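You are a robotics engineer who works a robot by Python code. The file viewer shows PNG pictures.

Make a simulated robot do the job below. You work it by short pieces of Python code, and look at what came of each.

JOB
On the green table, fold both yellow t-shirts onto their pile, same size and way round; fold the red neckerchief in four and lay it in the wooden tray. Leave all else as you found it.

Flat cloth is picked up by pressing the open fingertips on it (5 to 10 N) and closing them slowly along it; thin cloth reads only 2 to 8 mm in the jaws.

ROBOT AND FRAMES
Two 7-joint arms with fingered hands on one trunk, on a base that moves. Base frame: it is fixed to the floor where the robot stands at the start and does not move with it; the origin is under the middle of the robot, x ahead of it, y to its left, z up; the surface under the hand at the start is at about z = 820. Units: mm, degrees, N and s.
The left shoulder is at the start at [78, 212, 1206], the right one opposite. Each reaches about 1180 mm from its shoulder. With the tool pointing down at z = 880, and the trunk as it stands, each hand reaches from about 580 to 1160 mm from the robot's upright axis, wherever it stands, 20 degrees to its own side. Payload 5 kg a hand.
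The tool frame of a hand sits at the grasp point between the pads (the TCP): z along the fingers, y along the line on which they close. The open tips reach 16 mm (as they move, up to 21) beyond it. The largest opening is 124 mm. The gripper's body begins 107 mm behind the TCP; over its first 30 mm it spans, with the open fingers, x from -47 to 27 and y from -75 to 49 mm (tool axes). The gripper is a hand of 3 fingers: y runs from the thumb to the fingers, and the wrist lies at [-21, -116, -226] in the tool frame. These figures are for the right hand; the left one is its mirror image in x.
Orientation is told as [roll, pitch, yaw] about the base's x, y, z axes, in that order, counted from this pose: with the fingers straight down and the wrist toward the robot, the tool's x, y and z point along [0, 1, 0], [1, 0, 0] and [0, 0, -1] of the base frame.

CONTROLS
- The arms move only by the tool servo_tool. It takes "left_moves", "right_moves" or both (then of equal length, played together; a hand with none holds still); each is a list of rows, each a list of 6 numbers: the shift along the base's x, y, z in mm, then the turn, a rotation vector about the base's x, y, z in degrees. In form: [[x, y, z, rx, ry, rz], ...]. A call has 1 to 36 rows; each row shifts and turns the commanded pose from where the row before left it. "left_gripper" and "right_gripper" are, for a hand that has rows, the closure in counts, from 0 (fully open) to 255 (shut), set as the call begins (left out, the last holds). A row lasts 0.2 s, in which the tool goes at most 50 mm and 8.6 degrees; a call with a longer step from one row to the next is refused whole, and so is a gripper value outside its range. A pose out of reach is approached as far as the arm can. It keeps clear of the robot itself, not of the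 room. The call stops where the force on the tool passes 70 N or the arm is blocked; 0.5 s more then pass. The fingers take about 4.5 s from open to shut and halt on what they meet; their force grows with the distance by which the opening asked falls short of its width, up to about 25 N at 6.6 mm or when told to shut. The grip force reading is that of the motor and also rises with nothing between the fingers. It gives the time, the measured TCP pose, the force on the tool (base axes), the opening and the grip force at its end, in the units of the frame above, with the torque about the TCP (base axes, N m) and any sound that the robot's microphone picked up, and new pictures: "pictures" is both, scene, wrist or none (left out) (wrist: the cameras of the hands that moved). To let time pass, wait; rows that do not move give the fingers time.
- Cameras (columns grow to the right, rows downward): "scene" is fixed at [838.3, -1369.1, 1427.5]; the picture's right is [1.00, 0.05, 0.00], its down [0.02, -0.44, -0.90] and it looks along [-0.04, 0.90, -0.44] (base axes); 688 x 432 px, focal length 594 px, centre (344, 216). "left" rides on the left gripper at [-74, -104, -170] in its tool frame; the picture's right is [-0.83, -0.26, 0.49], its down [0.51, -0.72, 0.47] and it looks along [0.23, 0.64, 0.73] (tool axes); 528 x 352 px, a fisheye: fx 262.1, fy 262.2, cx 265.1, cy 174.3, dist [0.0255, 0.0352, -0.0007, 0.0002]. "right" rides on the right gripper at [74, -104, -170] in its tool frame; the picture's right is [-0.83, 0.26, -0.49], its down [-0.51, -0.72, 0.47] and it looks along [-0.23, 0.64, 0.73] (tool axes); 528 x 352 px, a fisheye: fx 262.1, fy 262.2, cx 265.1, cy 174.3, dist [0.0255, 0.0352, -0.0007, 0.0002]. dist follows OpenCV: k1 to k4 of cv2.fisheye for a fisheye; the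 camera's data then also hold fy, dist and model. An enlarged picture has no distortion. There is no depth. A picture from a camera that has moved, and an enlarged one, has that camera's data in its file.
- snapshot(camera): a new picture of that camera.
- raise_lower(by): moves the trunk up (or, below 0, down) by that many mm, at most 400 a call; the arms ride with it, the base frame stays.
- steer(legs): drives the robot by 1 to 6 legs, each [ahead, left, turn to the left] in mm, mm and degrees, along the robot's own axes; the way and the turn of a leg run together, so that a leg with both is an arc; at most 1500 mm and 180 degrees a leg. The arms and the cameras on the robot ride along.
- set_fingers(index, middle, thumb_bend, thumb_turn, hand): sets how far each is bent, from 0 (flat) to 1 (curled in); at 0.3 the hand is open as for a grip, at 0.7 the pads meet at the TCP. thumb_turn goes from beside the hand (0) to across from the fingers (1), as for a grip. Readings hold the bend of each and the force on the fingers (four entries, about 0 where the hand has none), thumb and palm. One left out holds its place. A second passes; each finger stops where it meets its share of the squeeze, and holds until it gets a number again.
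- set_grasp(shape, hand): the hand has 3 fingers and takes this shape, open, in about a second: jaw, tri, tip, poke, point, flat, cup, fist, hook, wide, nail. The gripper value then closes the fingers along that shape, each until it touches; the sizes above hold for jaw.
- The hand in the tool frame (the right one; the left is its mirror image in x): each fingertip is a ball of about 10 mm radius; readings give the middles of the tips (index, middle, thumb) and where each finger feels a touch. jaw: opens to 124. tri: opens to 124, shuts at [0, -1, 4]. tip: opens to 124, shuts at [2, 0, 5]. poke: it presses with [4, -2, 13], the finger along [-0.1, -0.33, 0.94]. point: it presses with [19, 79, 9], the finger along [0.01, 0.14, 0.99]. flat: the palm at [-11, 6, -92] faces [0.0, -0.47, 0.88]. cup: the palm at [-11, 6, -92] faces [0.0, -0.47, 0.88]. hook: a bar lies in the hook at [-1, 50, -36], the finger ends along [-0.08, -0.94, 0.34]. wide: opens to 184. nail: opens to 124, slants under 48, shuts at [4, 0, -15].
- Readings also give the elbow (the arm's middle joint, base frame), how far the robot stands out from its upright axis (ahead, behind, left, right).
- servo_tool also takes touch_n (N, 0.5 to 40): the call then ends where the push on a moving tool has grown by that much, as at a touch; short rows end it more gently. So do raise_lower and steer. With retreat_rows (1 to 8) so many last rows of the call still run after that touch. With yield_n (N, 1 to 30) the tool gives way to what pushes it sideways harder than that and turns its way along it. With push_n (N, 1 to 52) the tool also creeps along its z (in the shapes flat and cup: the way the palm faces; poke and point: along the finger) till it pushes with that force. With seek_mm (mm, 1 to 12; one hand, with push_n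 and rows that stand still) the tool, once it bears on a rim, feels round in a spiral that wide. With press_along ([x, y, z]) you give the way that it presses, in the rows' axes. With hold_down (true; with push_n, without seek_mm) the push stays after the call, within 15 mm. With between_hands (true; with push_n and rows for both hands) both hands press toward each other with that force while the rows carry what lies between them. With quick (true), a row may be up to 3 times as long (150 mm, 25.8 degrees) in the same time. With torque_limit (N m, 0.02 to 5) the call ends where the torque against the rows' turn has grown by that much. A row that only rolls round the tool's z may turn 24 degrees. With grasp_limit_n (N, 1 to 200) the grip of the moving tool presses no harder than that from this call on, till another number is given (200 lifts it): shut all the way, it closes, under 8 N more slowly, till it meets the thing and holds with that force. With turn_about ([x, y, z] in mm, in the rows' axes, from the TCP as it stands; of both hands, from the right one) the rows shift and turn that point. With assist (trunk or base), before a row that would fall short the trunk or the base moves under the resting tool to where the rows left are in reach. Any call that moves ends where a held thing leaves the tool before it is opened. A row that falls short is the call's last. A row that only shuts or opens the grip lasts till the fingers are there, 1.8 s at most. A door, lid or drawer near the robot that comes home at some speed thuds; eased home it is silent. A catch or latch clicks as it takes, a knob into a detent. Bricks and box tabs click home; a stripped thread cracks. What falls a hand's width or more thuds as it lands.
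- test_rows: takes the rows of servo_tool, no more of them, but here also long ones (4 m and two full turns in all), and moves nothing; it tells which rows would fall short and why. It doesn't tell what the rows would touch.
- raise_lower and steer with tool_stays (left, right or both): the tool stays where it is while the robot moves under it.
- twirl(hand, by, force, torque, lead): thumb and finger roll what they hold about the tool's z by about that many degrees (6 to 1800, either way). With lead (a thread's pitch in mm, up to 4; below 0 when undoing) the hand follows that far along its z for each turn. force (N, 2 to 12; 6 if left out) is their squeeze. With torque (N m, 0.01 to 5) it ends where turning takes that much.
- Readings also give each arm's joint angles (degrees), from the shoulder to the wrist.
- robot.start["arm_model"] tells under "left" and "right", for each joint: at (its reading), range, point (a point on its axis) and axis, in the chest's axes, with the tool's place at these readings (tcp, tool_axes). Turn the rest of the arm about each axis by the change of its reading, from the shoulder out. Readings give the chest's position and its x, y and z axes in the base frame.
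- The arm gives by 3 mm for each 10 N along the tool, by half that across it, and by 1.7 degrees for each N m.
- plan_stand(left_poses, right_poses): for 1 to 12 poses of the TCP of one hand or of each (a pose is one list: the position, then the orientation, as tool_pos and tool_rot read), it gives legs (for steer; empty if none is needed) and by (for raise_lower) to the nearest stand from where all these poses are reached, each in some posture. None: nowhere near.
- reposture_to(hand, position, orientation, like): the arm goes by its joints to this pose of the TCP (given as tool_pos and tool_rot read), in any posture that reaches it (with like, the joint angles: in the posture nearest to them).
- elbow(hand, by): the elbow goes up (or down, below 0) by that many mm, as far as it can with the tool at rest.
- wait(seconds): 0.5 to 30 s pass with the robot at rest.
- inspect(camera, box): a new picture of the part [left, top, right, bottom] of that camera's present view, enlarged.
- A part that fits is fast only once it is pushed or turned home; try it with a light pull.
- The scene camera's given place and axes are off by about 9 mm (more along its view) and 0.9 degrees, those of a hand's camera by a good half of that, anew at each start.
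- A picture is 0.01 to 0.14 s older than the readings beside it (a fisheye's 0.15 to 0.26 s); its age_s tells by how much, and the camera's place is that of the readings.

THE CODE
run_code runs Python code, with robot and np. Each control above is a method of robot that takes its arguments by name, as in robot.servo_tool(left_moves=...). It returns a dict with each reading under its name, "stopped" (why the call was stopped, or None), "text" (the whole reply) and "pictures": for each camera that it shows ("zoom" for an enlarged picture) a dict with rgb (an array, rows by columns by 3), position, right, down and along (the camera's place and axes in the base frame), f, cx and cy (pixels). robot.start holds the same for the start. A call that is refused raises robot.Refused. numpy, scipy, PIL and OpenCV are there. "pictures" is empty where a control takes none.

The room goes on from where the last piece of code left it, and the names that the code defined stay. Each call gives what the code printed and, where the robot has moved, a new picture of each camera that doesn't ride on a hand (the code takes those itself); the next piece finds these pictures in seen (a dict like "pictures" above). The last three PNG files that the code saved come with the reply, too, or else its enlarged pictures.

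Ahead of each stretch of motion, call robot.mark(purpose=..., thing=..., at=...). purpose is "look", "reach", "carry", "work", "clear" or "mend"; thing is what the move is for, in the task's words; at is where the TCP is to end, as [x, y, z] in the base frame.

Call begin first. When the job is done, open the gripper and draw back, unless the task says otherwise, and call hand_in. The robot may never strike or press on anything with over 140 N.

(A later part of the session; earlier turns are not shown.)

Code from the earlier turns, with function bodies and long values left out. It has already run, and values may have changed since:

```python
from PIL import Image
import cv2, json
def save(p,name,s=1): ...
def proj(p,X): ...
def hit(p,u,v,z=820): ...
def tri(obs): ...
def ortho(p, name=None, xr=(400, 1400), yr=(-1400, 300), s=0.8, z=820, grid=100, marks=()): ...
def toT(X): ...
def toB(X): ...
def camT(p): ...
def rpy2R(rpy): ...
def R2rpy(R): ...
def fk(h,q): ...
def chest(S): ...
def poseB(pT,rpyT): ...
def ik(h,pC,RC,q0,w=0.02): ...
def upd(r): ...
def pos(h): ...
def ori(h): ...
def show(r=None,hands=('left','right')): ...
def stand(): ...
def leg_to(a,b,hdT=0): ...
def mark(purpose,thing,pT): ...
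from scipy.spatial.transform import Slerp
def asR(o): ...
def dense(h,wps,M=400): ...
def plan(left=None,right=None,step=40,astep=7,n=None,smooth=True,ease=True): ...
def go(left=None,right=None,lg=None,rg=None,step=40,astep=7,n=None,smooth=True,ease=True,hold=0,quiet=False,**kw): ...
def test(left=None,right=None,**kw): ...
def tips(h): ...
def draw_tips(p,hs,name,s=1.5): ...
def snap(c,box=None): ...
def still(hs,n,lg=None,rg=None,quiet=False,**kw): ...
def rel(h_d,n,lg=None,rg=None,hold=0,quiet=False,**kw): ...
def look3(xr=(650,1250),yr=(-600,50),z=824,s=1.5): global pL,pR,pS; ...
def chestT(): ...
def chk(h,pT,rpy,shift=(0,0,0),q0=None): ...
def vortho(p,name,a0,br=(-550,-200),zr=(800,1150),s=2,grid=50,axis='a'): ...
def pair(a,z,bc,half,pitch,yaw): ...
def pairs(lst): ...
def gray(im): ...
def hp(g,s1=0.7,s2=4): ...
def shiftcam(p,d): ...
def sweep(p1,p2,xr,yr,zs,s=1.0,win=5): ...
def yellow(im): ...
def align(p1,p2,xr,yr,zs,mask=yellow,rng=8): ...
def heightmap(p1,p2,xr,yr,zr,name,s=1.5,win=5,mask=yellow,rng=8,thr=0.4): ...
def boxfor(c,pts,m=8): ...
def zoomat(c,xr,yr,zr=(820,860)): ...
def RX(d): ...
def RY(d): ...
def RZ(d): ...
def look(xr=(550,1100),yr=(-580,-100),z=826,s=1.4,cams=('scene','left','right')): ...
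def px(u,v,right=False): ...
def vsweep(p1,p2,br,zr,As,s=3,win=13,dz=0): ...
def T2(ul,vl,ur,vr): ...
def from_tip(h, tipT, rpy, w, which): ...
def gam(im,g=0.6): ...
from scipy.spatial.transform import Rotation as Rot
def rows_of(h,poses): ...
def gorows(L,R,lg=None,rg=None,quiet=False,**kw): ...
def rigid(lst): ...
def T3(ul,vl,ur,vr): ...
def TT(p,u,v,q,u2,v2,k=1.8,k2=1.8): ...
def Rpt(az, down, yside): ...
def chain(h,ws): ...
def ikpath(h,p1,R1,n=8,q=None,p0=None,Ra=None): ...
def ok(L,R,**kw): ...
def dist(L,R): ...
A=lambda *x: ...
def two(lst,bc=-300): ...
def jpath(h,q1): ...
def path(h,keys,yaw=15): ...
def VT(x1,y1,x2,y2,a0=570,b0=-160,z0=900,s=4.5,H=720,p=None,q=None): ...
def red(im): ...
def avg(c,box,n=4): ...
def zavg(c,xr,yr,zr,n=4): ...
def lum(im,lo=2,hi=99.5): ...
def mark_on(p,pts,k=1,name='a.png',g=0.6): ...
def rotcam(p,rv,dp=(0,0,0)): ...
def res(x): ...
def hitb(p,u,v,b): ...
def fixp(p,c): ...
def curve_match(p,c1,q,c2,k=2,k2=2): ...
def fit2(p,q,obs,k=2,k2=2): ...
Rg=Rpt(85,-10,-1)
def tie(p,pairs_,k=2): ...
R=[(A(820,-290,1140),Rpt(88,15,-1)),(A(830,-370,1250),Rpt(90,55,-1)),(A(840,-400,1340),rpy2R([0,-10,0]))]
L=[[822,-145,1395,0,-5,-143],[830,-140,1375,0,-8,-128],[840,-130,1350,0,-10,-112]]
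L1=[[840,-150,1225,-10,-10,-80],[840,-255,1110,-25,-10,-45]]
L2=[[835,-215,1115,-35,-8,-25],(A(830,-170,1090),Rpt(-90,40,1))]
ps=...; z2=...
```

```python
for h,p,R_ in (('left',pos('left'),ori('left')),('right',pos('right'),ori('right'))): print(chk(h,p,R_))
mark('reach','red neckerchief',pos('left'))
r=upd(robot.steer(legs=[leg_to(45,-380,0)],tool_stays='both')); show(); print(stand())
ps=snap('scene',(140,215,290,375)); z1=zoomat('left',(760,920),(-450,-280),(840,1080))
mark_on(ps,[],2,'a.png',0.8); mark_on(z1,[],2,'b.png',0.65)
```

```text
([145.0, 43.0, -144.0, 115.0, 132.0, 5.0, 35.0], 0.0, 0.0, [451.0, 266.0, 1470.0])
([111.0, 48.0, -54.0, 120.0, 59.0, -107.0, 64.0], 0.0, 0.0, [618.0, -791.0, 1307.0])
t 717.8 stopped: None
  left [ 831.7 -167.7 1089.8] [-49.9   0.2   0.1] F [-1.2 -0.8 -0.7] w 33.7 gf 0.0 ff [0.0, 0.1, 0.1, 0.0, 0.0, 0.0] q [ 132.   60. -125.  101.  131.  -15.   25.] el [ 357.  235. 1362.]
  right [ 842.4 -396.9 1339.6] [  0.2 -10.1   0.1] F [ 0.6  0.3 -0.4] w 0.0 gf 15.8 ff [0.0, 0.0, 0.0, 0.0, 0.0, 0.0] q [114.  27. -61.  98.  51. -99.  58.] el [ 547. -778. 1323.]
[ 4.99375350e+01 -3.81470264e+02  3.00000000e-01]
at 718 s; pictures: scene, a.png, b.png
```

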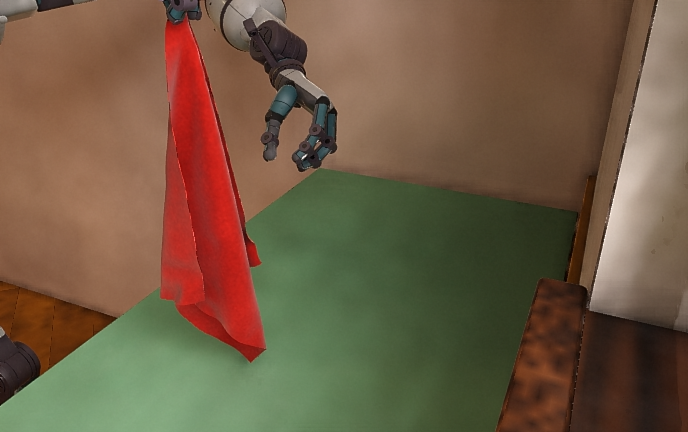

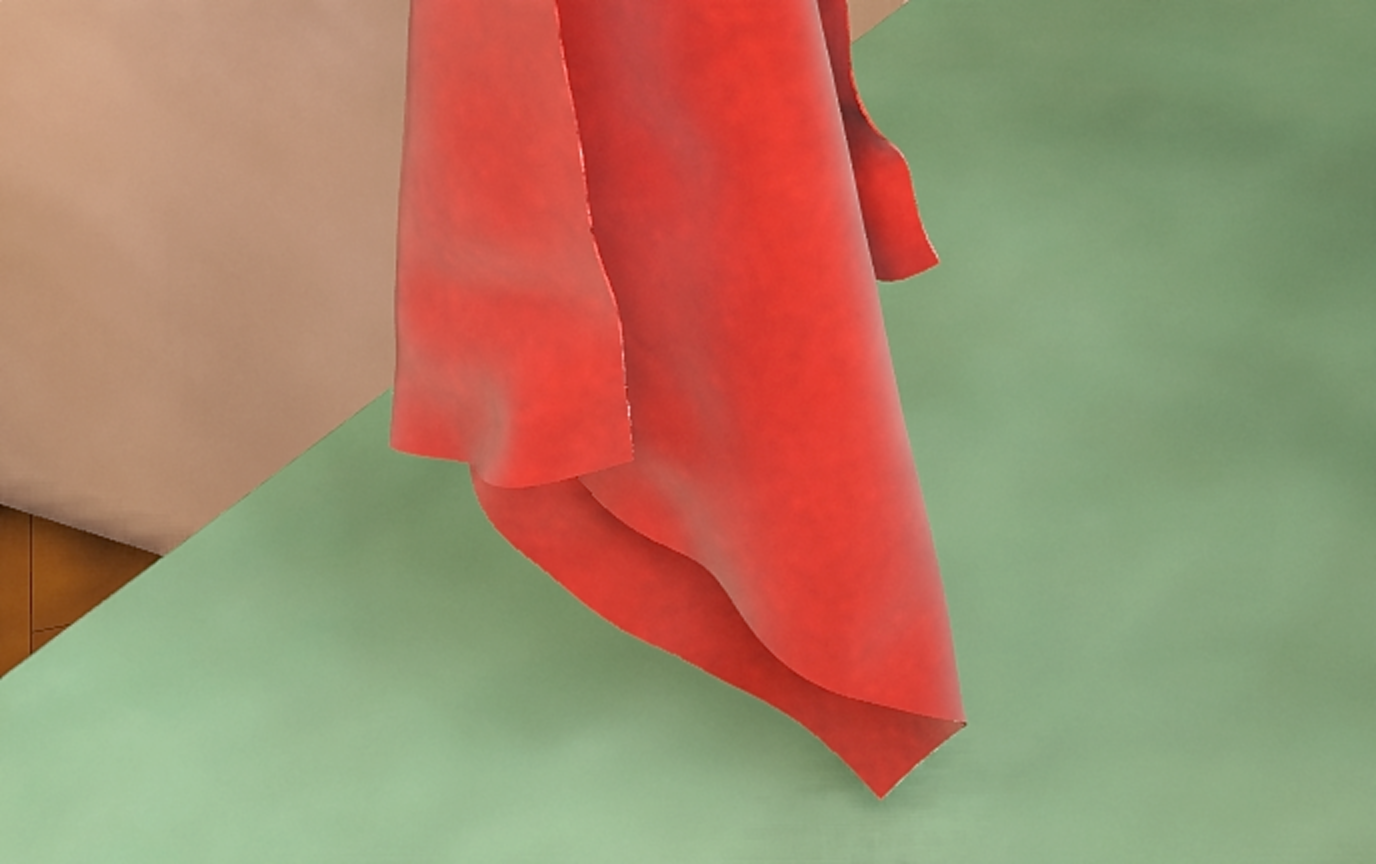

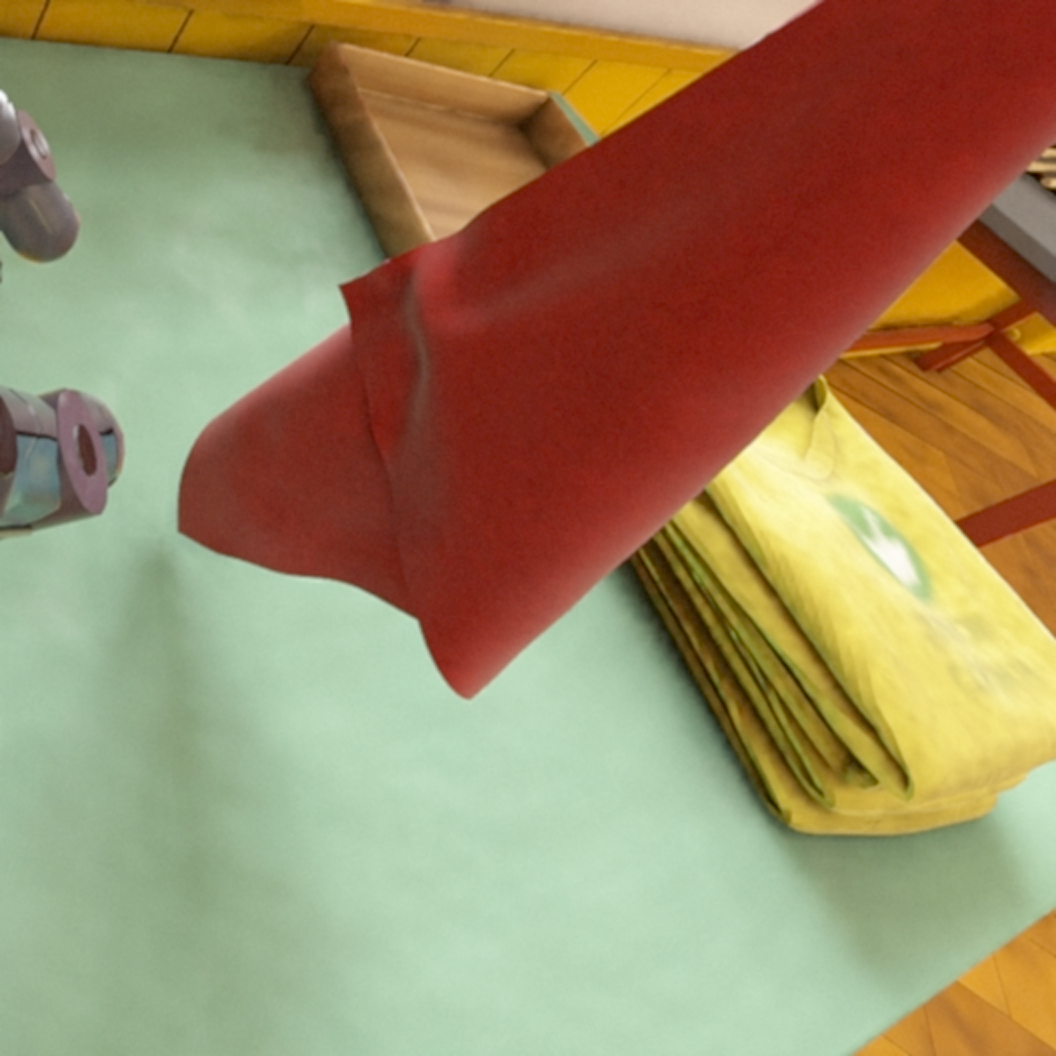

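```python
P_=rotcam(ps,(0,0,0),(0,-3,-3))
print('c1',*TT(P_,938,262,z1,340,286,2,2)); print('low',*TT(P_,882,798,z1,178,530,2,2))
print('hem'); curve_match(P_,[(920,272),(900,279),(880,280)],z1,[(340,286),(350,320),(360,370),(375,440),(390,490)])
print('edge'); curve_match(P_,[(925,230),(912,190),(900,152),(870,120),(853,70),(848,10)],z1,[(340,286),(390,262),(440,240),(465,228),(485,210),(590,148),(700,75),(820,0)])
print(z1['position'])
```

```text
c1 [ 895. -359. 1002.] [1.4, 1.4]
low [ 864. -357.  816.] [0.4, 0.4]
hem
(920, 272) [ 893. -361. 1000.] 0.0 [341, 291]
(900, 279) [ 887. -362.  997.] 0.0 [346, 306]
(880, 280) [ 881. -362.  995.] 0.1 [350, 320]
edge
(925, 230) [ 890. -354. 1008.] 0.1 [340, 286]
(912, 190) [ 887. -353. 1019.] 0.0 [358, 278]
(900, 152) [ 884. -353. 1029.] 0.1 [373, 270]
(870, 120) [ 882. -363. 1043.] 0.0 [416, 251]
(853, 70) [ 878. -362. 1056.] 0.0 [440, 240]
(848, 10) [ 872. -353. 1067.] 0.0 [451, 235]
[ 728.56112543  -84.52524094 1257.36784   ]
at 718 s; pictures: none, as the robot has not moved
```

```python
RgL=Rpt(-90,-8,1)
R=[[822,-398,1360,0,-10,40],[800,-400,1372,0,-10,80]]
L=[(A(805,-190,1060),Rpt(-90,16,1)),(A(778,-235,1035),RgL)]
if ok(L,R):
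    mark('reach','red neckerchief',[772,-350,1046])
    go(L,R,step=20,astep=6,hold=6)
    z1=zoomat('left',(700,860),(-420,-290),(980,1120)); z2=zoomat('right',(700,860),(-420,-250),(960,1100)); ps=snap('scene',(110,170,290,340))
    mark_on(ps,[],1.6,'a.png',0.8); Image.fromarray(np.hstack([mark_on(z1,[],1.8,None,0.65),mark_on(z2,[],1.8,None,0.65)])).save('b.png')
    print(z1['position'],z2['position'])
```

```text
t 723.4 stopped: None
  left [ 777.4 -235.7 1034.8] [-97.9   0.    0. ] F [-0.9 -0.2 -1.3] w 33.7 gf 0.1 ff [0.0, 0.0, 0.1, 0.0, 0.1, 0.0] q [ 46.  49. -37.  98. 159. -24. -10.] el [ 265.  182. 1005.]
  right [ 799.9 -399.9 1371.7] [  0.  -10.1  79.7] F [ 0.4 -0.2 -0.5] w 0.0 gf 15.5 ff [0.0, 0.0, 0.0, 0.0, 0.0, 0.0] q [108.  27. -44.  82.  99. -89. -23.] el [ 546. -781. 1284.]
[ 674.05294822  -56.63843371 1084.38088   ] [ 710.6124261  -517.95705615 1522.1913    ]
at 724 s; pictures: scene, a.png, b.png
```

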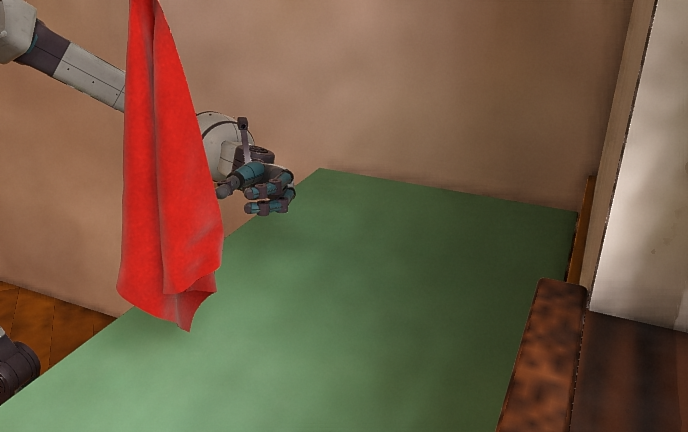

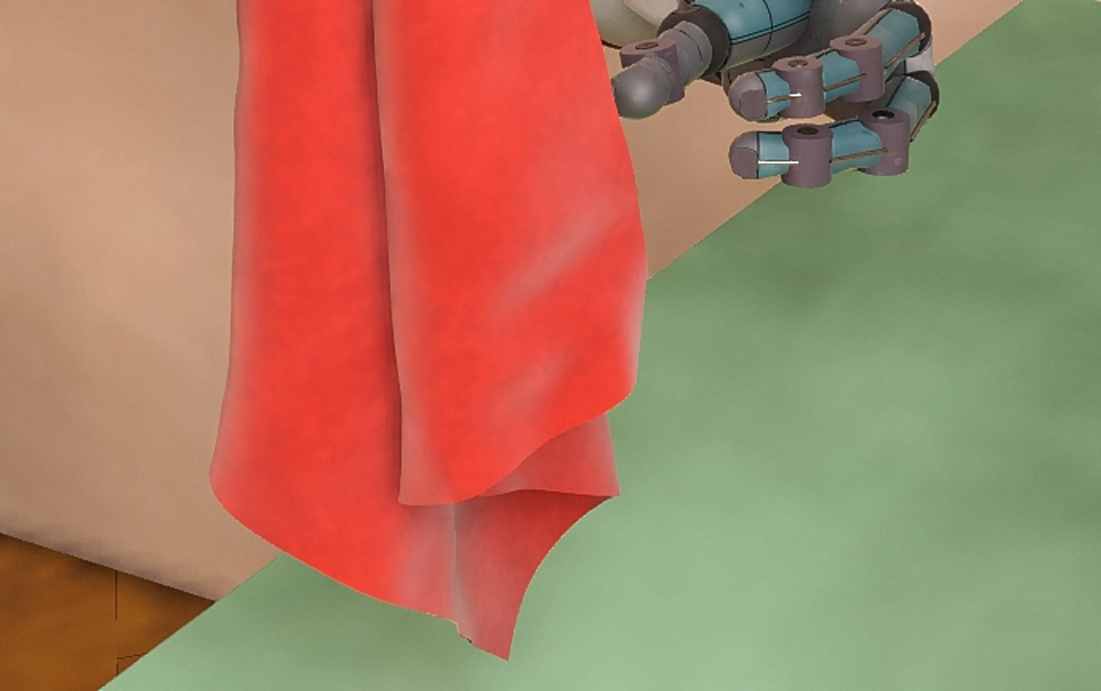

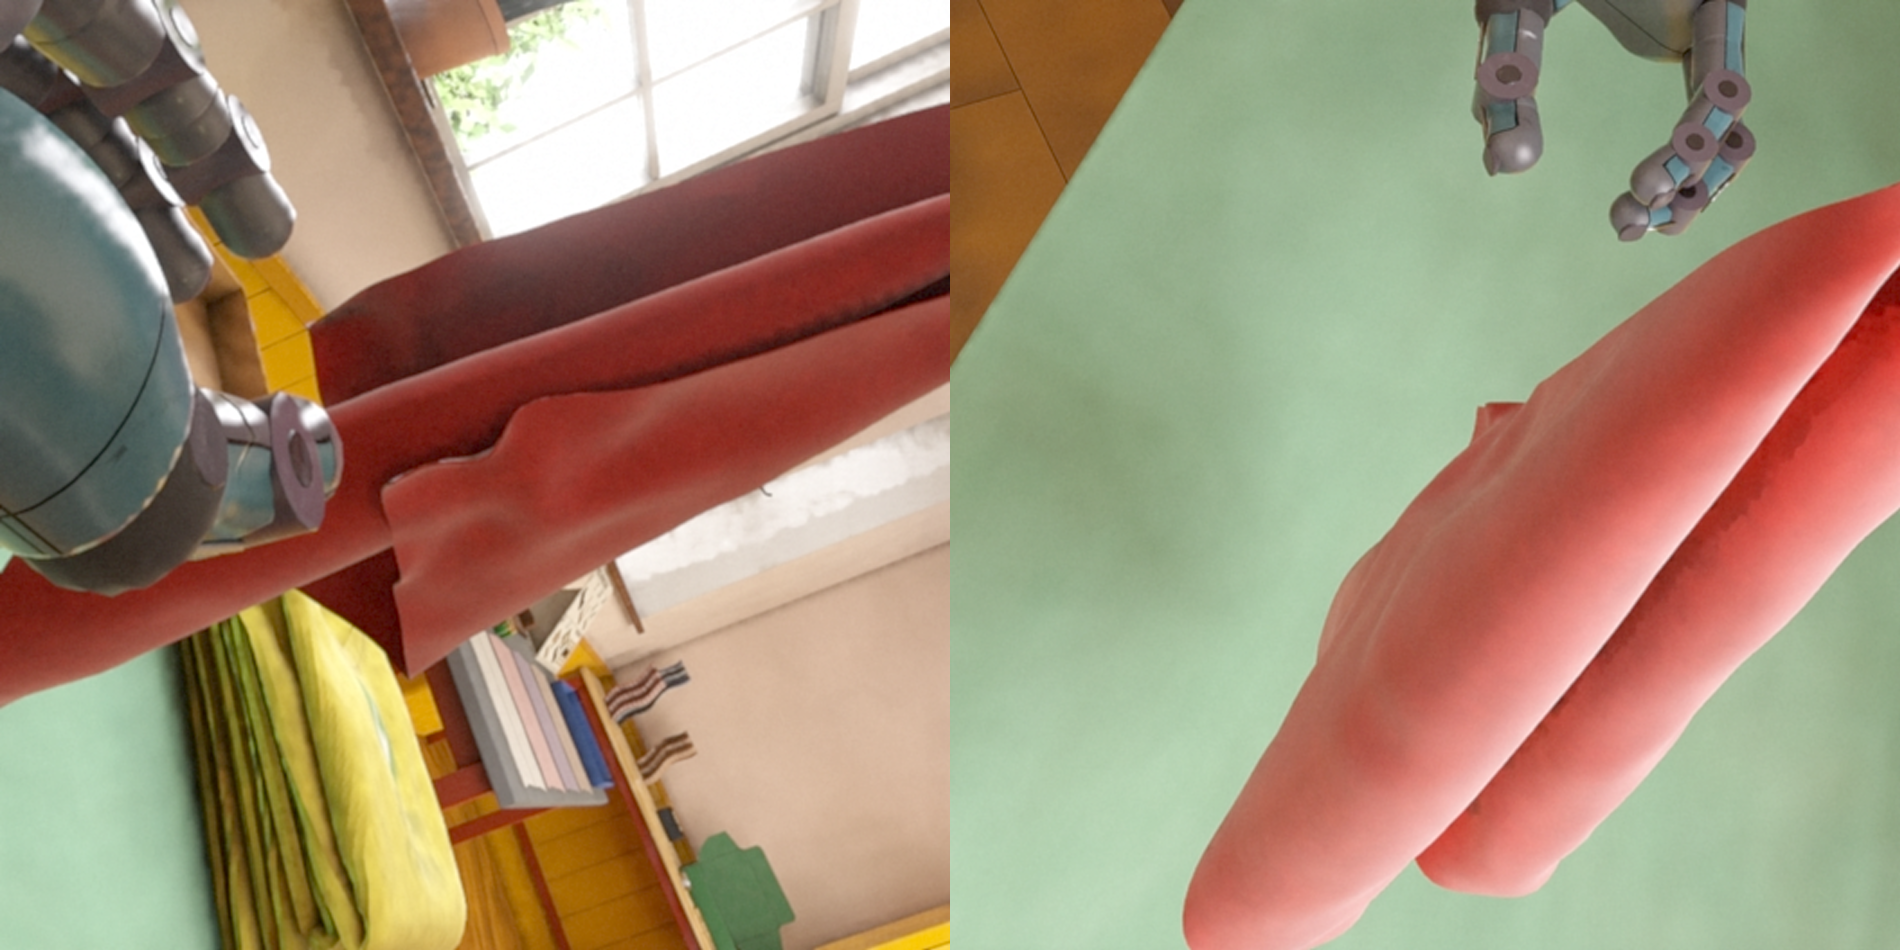

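```python
tp=list(tips('left')); print(np.round(tp))
Q_=tie(z2,[(tp[2],(564,148)),(tp[0],(708,180)),(tp[1],(685,214))],1.8)
P_=tie(z1,[(tp[0],(255,215)),(tp[2],(295,450))],1.8)
print('corner',*TT(P_,383,490,Q_,530,407))
z1b=zoomat('left',(740,800),(-380,-310),(1010,1090)); z2b=zoomat('right',(740,800),(-380,-310),(1010,1090))
Image.fromarray(np.hstack([mark_on(z1b,[],1.8,None,0.65),mark_on(z2b,[],1.8,None,0.8)])).save('b.png')
```

```text
[[ 804. -240. 1043.]
 [ 804. -243. 1020.]
 [ 749. -240. 1036.]]
tie [-2.2 -3.6 -4.6]
tie [ 3.2 -4.1 -2.9]
corner [ 768. -336. 1033.] [1.0, 1.0]
at 724 s; pictures: b.png
```

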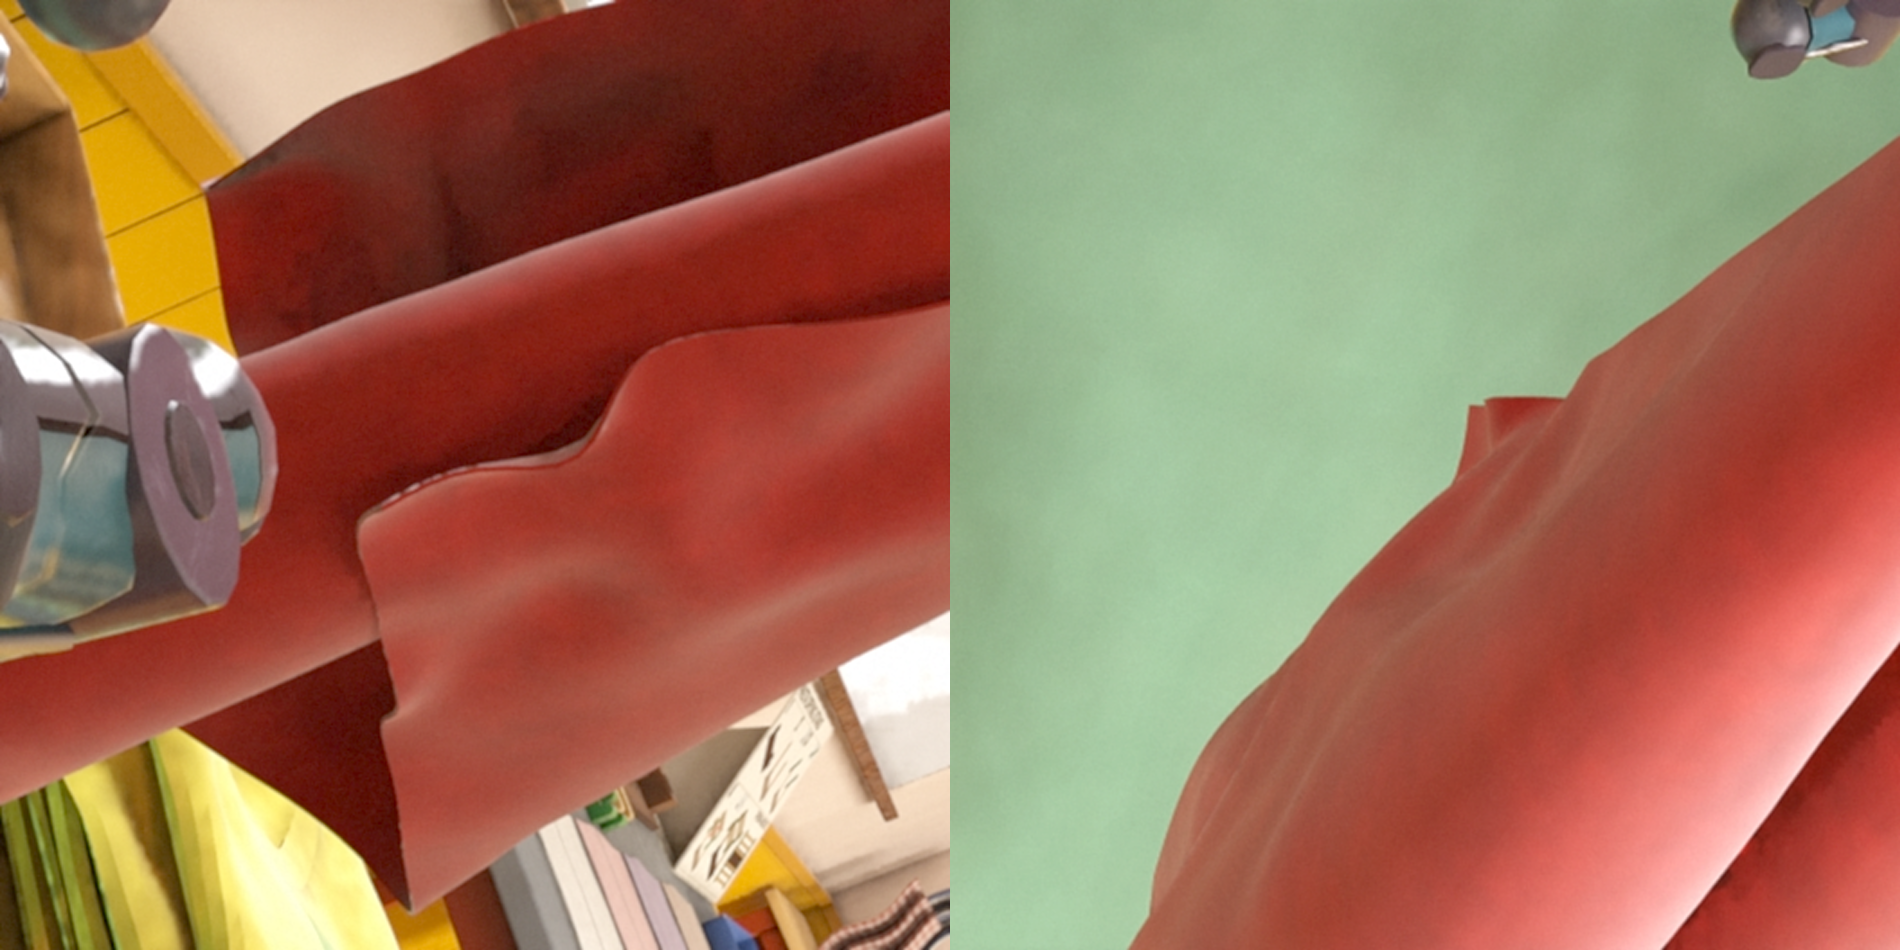

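```python
L=[(A(766,-305,1042),RgL),(A(763,-335,1045),RgL),(A(760,-352,1046),RgL)]
if ok(L,None):
    mark('reach','red neckerchief',L[-1][0])
    go(L,None,step=13,hold=2)
    tp=list(tips('left')); print(np.round(tp))
    z1=zoomat('left',(725,805),(-390,-320),(1010,1090)); z2=zoomat('right',(720,810),(-380,-290),(1010,1090))
    Image.fromarray(np.hstack([mark_on(z1,tp,1.8,None,0.65),mark_on(z2,tp,1.8,None,0.8)])).save('b.png')
```

```text
t 726.6 stopped: None
  left [ 760.2 -351.9 1046. ] [-97.9   0.    0. ] F [-0.9 -0.4 -1.3] w 33.7 gf 0.0 ff [0.0, 0.0, 0.0, 0.0, 0.0, 0.0] q [ 47.  41. -40. 105. 136. -13.   7.] el [289. 131. 966.]
[[ 786. -356. 1054.]
 [ 787. -359. 1031.]
 [ 732. -356. 1047.]]
at 728 s; pictures: scene, b.png
```

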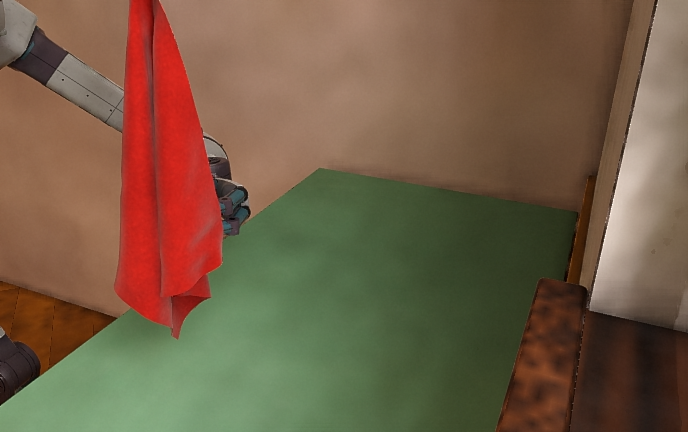

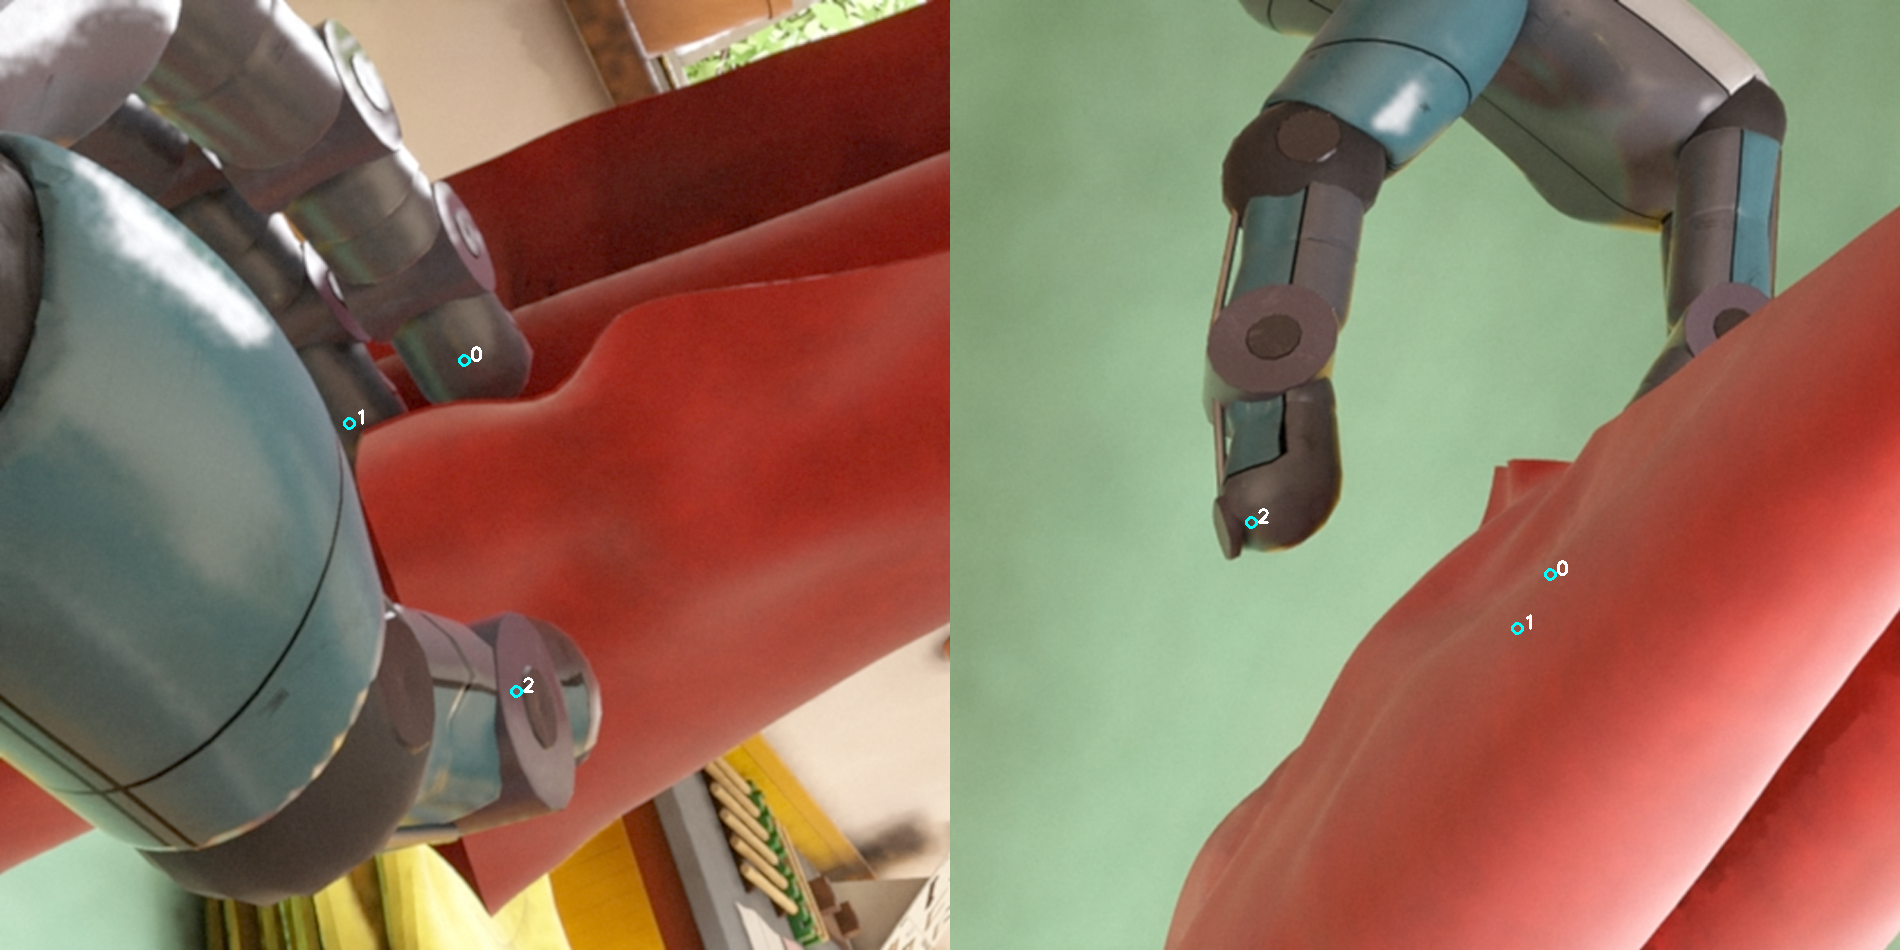

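```python
Q_=rotcam(z2,(0,0,0),(-2.2,-3.6,-4.6)); P_=rotcam(z1,(0,0,0),(3.2,-4.1,-2.9))
print(proj(Q_,tp[2])*1.8,proj(P_,tp[0])*1.8)
print('corner',*TT(P_,358,438,Q_,545,467))
print('edge',*TT(P_,440,403,Q_,570,461))
```

```text
[326.36929891 498.47775382] [475.62588021 356.42458642]
corner [ 769. -337. 1038.] [0.2, 0.2]
edge [ 771. -340. 1050.] [0.5, 0.5]
at 728 s; pictures: none, as the robot has not moved
```

```python
mark('reach','red neckerchief',[765,-349,1050])
r=go([(A(765,-349,1050),RgL)],None,lg=255,n=4,hold=5,grasp_limit_n=16)
z1=zoomat('left',(725,805),(-390,-320),(1010,1090)); mark_on(z1,[],1.2,'a.png',0.65)
L=[(A(760,-260,1075),Rpt(-90,15,1)),(A(740,-180,1160),Rpt(-90,50,1)),(A(720,-160,1230),rpy2R([-8,-10,0]))]
R=[[780,-415,1345,0,-10,55],[748,-440,1290,3,-10,25],[720,-460,1230,8,-10,0]]
for l_,r_ in zip(L,R): print(np.linalg.norm(l_[0]-np.array(r_[:3])))
print(np.linalg.norm(pos('left')-pos('right')))
if r['left_grip_force']>10 and ok(L,R):
    mark('work','red neckerchief',L[-1][0])
    go(L,R,step=22,astep=6,hold=3)
    ps=snap('scene',(30,40,330,400)); z2=snap('right'); z1=snap('left')
    Image.fromarray(gam(np.hstack([z1['rgb'],z2['rgb']]),0.7)).resize((1900,633),Image.BICUBIC).save('b.png')
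```

```text
t 730.4 stopped: None
  left [ 765.4 -349.3 1050.3] [-98.3  -0.2   0. ] F [-1.  -0.2 -1.3] w 0.0 gf 15.6 ff [0.0, 0.1, 0.0, 0.0, 0.1, 0.0] q [ 48.  41. -40. 104. 137. -14.   7.] el [291. 128. 965.]
311.96954979612997
290.7988995852632
300.0
327.47296071584293
t 736.7 stopped: None
  left [ 719.4 -159.7 1229.6] [ -8.1 -10.    0.3] F [-0.8 -0.7 -0.4] w 0.0 gf 16.4 ff [0.0, 0.1, 0.0, 0.0, 0.0, 0.0] q [119.  66. -80. 126.  64. -73.  66.] el [ 331.  255. 1330.]
  right [ 719.5 -459.6 1229.7] [  7.6 -10.    0.3] F [ 0.1  0.2 -0.2] w 0.0 gf 16.6 ff [0.0, 0.0, 0.1, 0.0, 0.0, 0.0] q [ 98.  43. -55. 125.  52. -96.  69.] el [ 471. -896. 1228.]
at 738 s; pictures: scene, a.png, b.png
```

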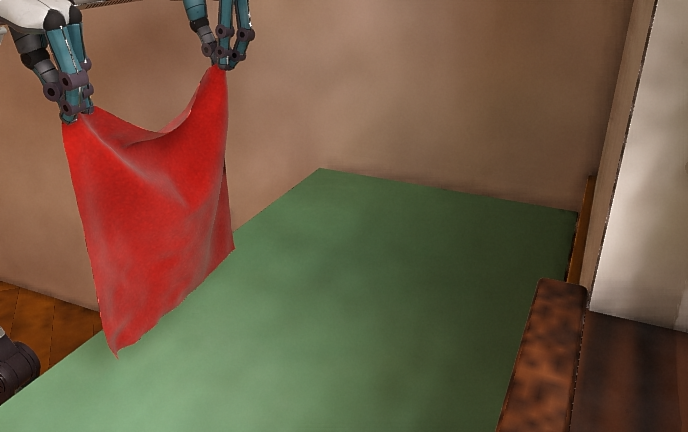

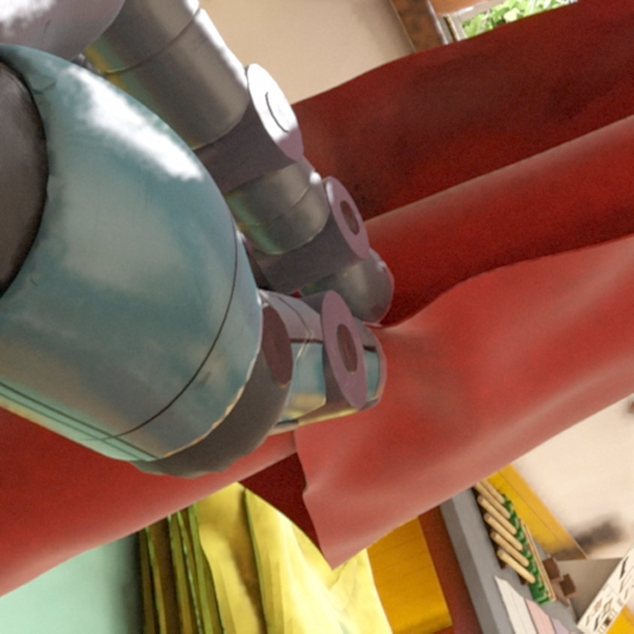

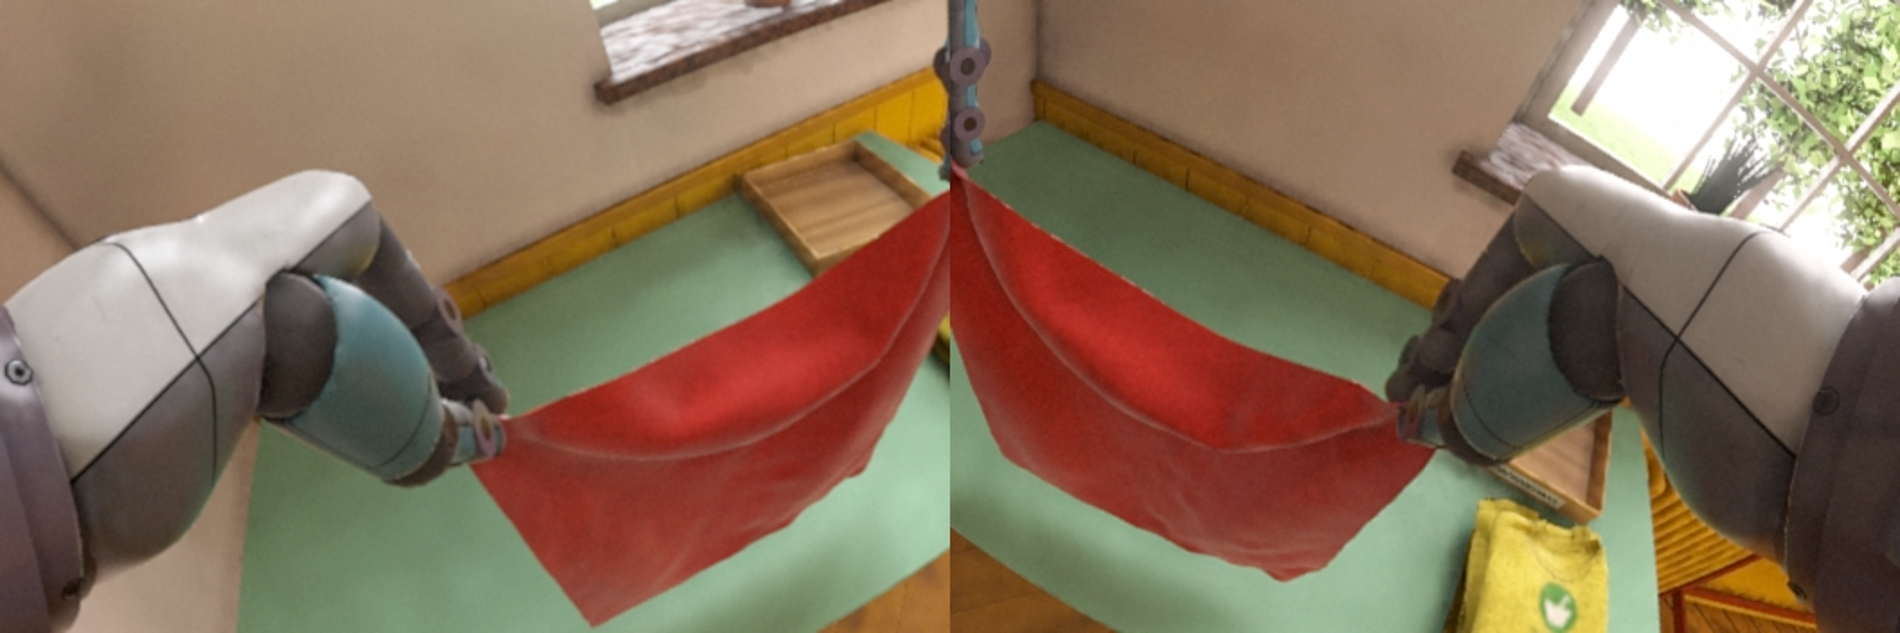

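```python
def turned(lst):
    # (ac,bc,z,heading,pitch,half,rollL,rollR)
    L=[];R=[]
    for ac,bc,z,hd,p,hf,rl,rr in lst:
        u=RZ(hd)@np.array([0,hf,0.]); c=np.array([ac,bc,z],float)
        L.append((c+u,rpy2R([-rl,p,hd]))); R.append((c-u,rpy2R([rr,p,hd])))
    return L,R
def simq(h,W,shift=(0,0,0)):
    q=None; p0=pos(h); Ra=asR(ori(h))
    for p,R_ in W:
        sl=Slerp([0,1],Rot.from_matrix([Ra,asR(R_)]))
        for u in np.linspace(0.2,1,5): c=chk(h,p0+(np.array(p)-p0)*u,sl(u).as_matrix(),shift=shift,q0=q); q=c[0]
        print(h,np.round(p),c); p0=np.array(p,float); Ra=asR(R_)
ac=776
seq=[(735,-270,1220,22,-8,160,8,8),(750,-225,1212,45,-5,164,8,6),(765,-180,1206,68,-3,165,8,3),(ac,-140,1200,90,0,165,8,0),(ac,-200,1160,90,-5,165,8,0),(ac,-400,1000,90,-10,165,8,0),(ac,-330,985,90,10,165,8,0),(ac,-250,925,90,25,165,8,0),(ac,-205,845,90,35,165,8,0)]
L,R=turned(seq)
print(ok(L[:4],R[:4]),ok(L,R))
simq('left',L); simq('right',R)
```

```text
right hand would fall short: row 15 (row 15: the arm is stretched; short by 9.0 mm and 2.0 degrees; no clear posture reaches the last pose from here; it does with the base 100.0 mm ahead and 0.0 to the left; it does with the tool turned by [12.0, -28.0, 0.0] degrees about the base axes; with assist the robot looks for a place from which the rows are in reach)
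left hand would fall short: row 26, 27, 28, 29, 30, 31, 32, 33, 34 (row 26: joint 2, 3, 7 at its end (1 is at the shoulder); short by 15.0 mm and 5.0 degrees; another posture of the arm reaches the last pose; with assist the robot looks for a place from which the rows are in reach)
False False
left [ 675. -122. 1220.] ([120.0, 67.0, -80.0, 133.0, 60.0, -91.0, 87.0], 0.0, 0.0, [322.0, 259.0, 1333.0])
left [ 634. -109. 1212.] ([121.0, 62.0, -80.0, 135.0, 63.0, -110.0, 110.0], 0.0, 0.0, [352.0, 242.0, 1339.0])
left [ 612. -118. 1206.] ([141.0, 55.0, -103.0, 133.0, 78.0, -114.0, 141.0], 0.0, 0.0, [375.0, 203.0, 1435.0])
left [ 611. -140. 1200.] ([146.0, 46.0, -111.0, 126.0, 94.0, -114.0, 164.0], 0.0, 0.0, [406.0, 156.0, 1482.0])
left [ 611. -200. 1160.] ([157.0, 27.0, -130.0, 125.0, 102.0, -97.0, 171.0], 0.0, 0.0, [428.0, 27.0, 1591.0])
left [ 611. -400. 1000.] ([157.0, -22.0, -146.0, 107.0, 128.0, -70.0, 171.0], 2.1, 2.0, [436.0, -363.0, 1580.0])
left [ 611. -330.  985.] ([154.0, 2.0, -146.0, 118.0, 114.0, -58.0, 171.0], 5.3, 6.0, [480.0, -172.0, 1593.0])
left [ 611. -250.  925.] ([144.0, 28.0, -146.0, 123.0, 93.0, -53.0, 171.0], 5.6, 6.6, [486.0, 40.0, 1499.0])
left [ 611. -205.  845.] ([88.0, 57.0, -90.0, 124.0, 61.0, -80.0, 164.0], 0.0, 0.0, [368.0, 217.0, 1178.0])
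right [ 795. -418. 1220.] ([97.0, 39.0, -55.0, 109.0, 62.0, -79.0, 43.0], 0.0, 0.0, [492.0, -865.0, 1215.0])
right [ 866. -341. 1212.] ([101.0, 26.0, -56.0, 87.0, 75.0, -75.0, 11.0], 0.0, 0.0, [546.0, -771.0, 1226.0])
right [ 918. -242. 1206.] ([105.0, 9.0, -57.0, 60.0, 85.0, -78.0, -21.0], 0.0, 0.0, [583.0, -634.0, 1260.0])
right [ 941. -140. 1200.] ([118.0, -17.0, -56.0, 9.0, 92.0, -83.0, -63.0], 1.8, 0.9, [549.0, -418.0, 1362.0])
right [ 941. -200. 1160.] ([107.0, -2.0, -55.0, 36.0, 93.0, -82.0, -55.0], 0.0, 0.0, [583.0, -541.0, 1274.0])
right [ 941. -400. 1000.] ([91.0, 17.0, -52.0, 51.0, 97.0, -80.0, -66.0], 0.0, 0.0, [549.0, -704.0, 1149.0])
right [ 941. -330.  985.] ([98.0, 7.0, -63.0, 45.0, 85.0, -82.0, -58.0], 0.0, 0.0, [574.0, -616.0, 1193.0])
right [ 941. -250.  925.] ([103.0, -17.0, -71.0, 9.0, 78.0, -79.0, -66.0], 0.7, 0.4, [550.0, -420.0, 1234.0])
right [ 941. -205.  845.] ([98.0, -21.0, -78.0, 9.0, 72.0, -71.0, -61.0], 16.4, 7.9, [528.0, -384.0, 1194.0])
at 738 s; pictures: scene
```

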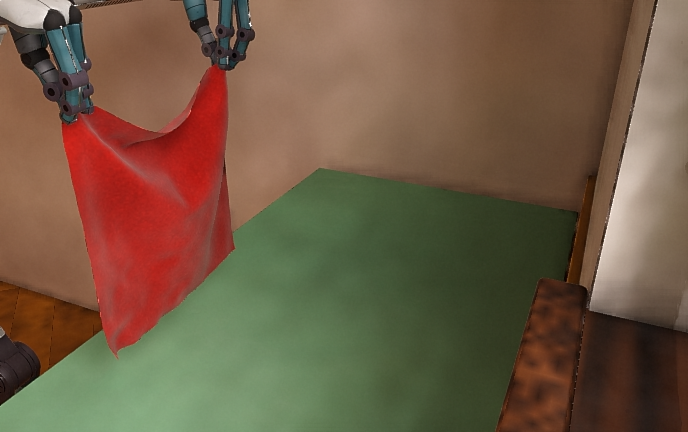

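```python
RNG=np.array(robot.start['arm_model']['left']['range'])
def tostand(W,s_new):
    s=stand(); d=s_new[2]-s[2]; M=RZ(-d); o0=np.array([s[0],s[1],0]); o1=np.array([s_new[0],s_new[1],0])
    return [(M@(np.array(p,float)-o1)+o0,M@asR(R_)) for p,R_ in W]
def evalq(h,W,nn=3):
    q=None; p0=pos(h); Ra=asR(ori(h)); worst=0; mg=999; qs=[]
    for p,R_ in W:
        sl=Slerp([0,1],Rot.from_matrix([Ra,asR(R_)]))
        for u in np.linspace(1/nn,1,nn):
            c=chk(h,p0+(np.array(p)-p0)*u,sl(u).as_matrix(),q0=q); q=c[0]; worst=max(worst,c[1]+c[2])
        qq=np.array(q); m=np.minimum(qq-RNG[:,0],RNG[:,1]-qq); m[3]=min(qq[3]-25,144-qq[3]); mg=min(mg,m.min()); qs.append(q)
        p0=np.array(p,float); Ra=asR(R_)
    return worst,mg,qs
def seqW(b0,ac=776,hl=90):
    s=[(ac,b0+50,1200,90,0,165,8,4),(ac,b0,1160,90,-5,165,8,4),(ac,b0-195,1000,90,-10,165,8,4),(ac,b0-125,985,90,10,165,8,4),(ac,b0-45,925,90,25,165,8,4),(ac,b0,845,90,35,165,8,4)]
    return turned(s)
import time as _t; t0=_t.time()
for st in [(100,-500,25),(100,-600,35),(130,-600,35),(130,-700,45),(170,-700,45),(200,-750,55),(130,-520,35)]:
    L,R=seqW(-205)
    a_=evalq('left',tostand(L,st)); b_=evalq('right',tostand(R,st)); print(st,'L',a_[:2],'R',b_[:2]); print('   ',a_[2][0],a_[2][2],a_[2][-1]); print('   ',b_[2][0],b_[2][2],b_[2][-1])
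print(_t.time()-t0)
```

```text
(100, -500, 25) L (15.5, np.float64(1.0)) R (0, np.float64(2.0))
    [134.0, 34.0, -97.0, 121.0, 83.0, -114.0, 149.0] [121.0, -2.0, -108.0, 111.0, 83.0, -114.0, 171.0] [96.0, 43.0, -97.0, 116.0, 65.0, -77.0, 147.0]
    [104.0, 18.0, -51.0, 55.0, 85.0, -86.0, -31.0] [75.0, 45.0, -40.0, 79.0, 96.0, -74.0, -45.0] [94.0, 3.0, -67.0, 27.0, 67.0, -84.0, -42.0]
(100, -600, 35) L (0, np.float64(1.0)) R (4.800000000000001, np.float64(-16.0))
    [125.0, 32.0, -89.0, 114.0, 71.0, -114.0, 132.0] [120.0, -1.0, -109.0, 113.0, 74.0, -114.0, 169.0] [104.0, 37.0, -105.0, 106.0, 72.0, -69.0, 133.0]
    [105.0, 21.0, -51.0, 50.0, 82.0, -83.0, -29.0] [73.0, 50.0, -39.0, 82.0, 95.0, -68.0, -39.0] [98.0, 0.0, -68.0, 9.0, 70.0, -79.0, -45.0]
(130, -600, 35) L (3.4000000000000004, np.float64(1.0)) R (0, np.float64(3.0))
    [126.0, 35.0, -89.0, 118.0, 73.0, -114.0, 134.0] [121.0, 0.0, -109.0, 117.0, 75.0, -114.0, 171.0] [105.0, 40.0, -107.0, 110.0, 71.0, -69.0, 135.0]
    [104.0, 23.0, -51.0, 58.0, 82.0, -83.0, -24.0] [71.0, 52.0, -40.0, 88.0, 95.0, -66.0, -35.0] [94.0, 8.0, -67.0, 28.0, 67.0, -84.0, -35.0]
(130, -700, 45) L (0, np.float64(1.0)) R (7.9, np.float64(-16.0))
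    [120.0, 30.0, -85.0, 107.0, 63.0, -109.0, 117.0] [117.0, 3.0, -107.0, 116.0, 63.0, -114.0, 158.0] [101.0, 33.0, -99.0, 96.0, 74.0, -71.0, 117.0]
    [105.0, 25.0, -50.0, 51.0, 80.0, -81.0, -24.0] [69.0, 57.0, -38.0, 87.0, 93.0, -62.0, -30.0] [98.0, 5.0, -66.0, 9.0, 69.0, -78.0, -40.0]
(170, -700, 45) L (0, np.float64(1.0)) R (0, np.float64(2.0))
    [121.0, 34.0, -84.0, 113.0, 65.0, -110.0, 119.0] [119.0, 5.0, -108.0, 122.0, 65.0, -114.0, 162.0] [103.0, 37.0, -103.0, 102.0, 74.0, -69.0, 119.0]
    [103.0, 27.0, -52.0, 60.0, 80.0, -81.0, -17.0] [69.0, 60.0, -42.0, 94.0, 92.0, -58.0, -25.0] [95.0, 11.0, -68.0, 27.0, 70.0, -83.0, -29.0]
(200, -750, 55) L (0, np.float64(1.0)) R (0, np.float64(13.0))
    [121.0, 28.0, -85.0, 107.0, 63.0, -104.0, 111.0] [115.0, 4.0, -106.0, 122.0, 57.0, -114.0, 152.0] [100.0, 30.0, -98.0, 95.0, 74.0, -71.0, 108.0]
    [101.0, 37.0, -50.0, 67.0, 79.0, -81.0, -11.0] [64.0, 72.0, -43.0, 101.0, 94.0, -48.0, -18.0] [92.0, 23.0, -67.0, 38.0, 71.0, -84.0, -21.0]
(130, -520, 35) L (11.6, np.float64(1.0)) R (0, np.float64(26.0))
    [130.0, 27.0, -92.0, 120.0, 80.0, -114.0, 144.0] [121.0, -9.0, -107.0, 112.0, 81.0, -114.0, 171.0] [99.0, 35.0, -101.0, 114.0, 66.0, -75.0, 143.0]
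    [100.0, 32.0, -49.0, 70.0, 85.0, -85.0, -22.0] [65.0, 61.0, -36.0, 91.0, 101.0, -66.0, -40.0] [89.0, 22.0, -65.0, 51.0, 67.0, -88.0, -28.0]
6.263731241226196
at 738 s; pictures: none, as the robot has not moved
```

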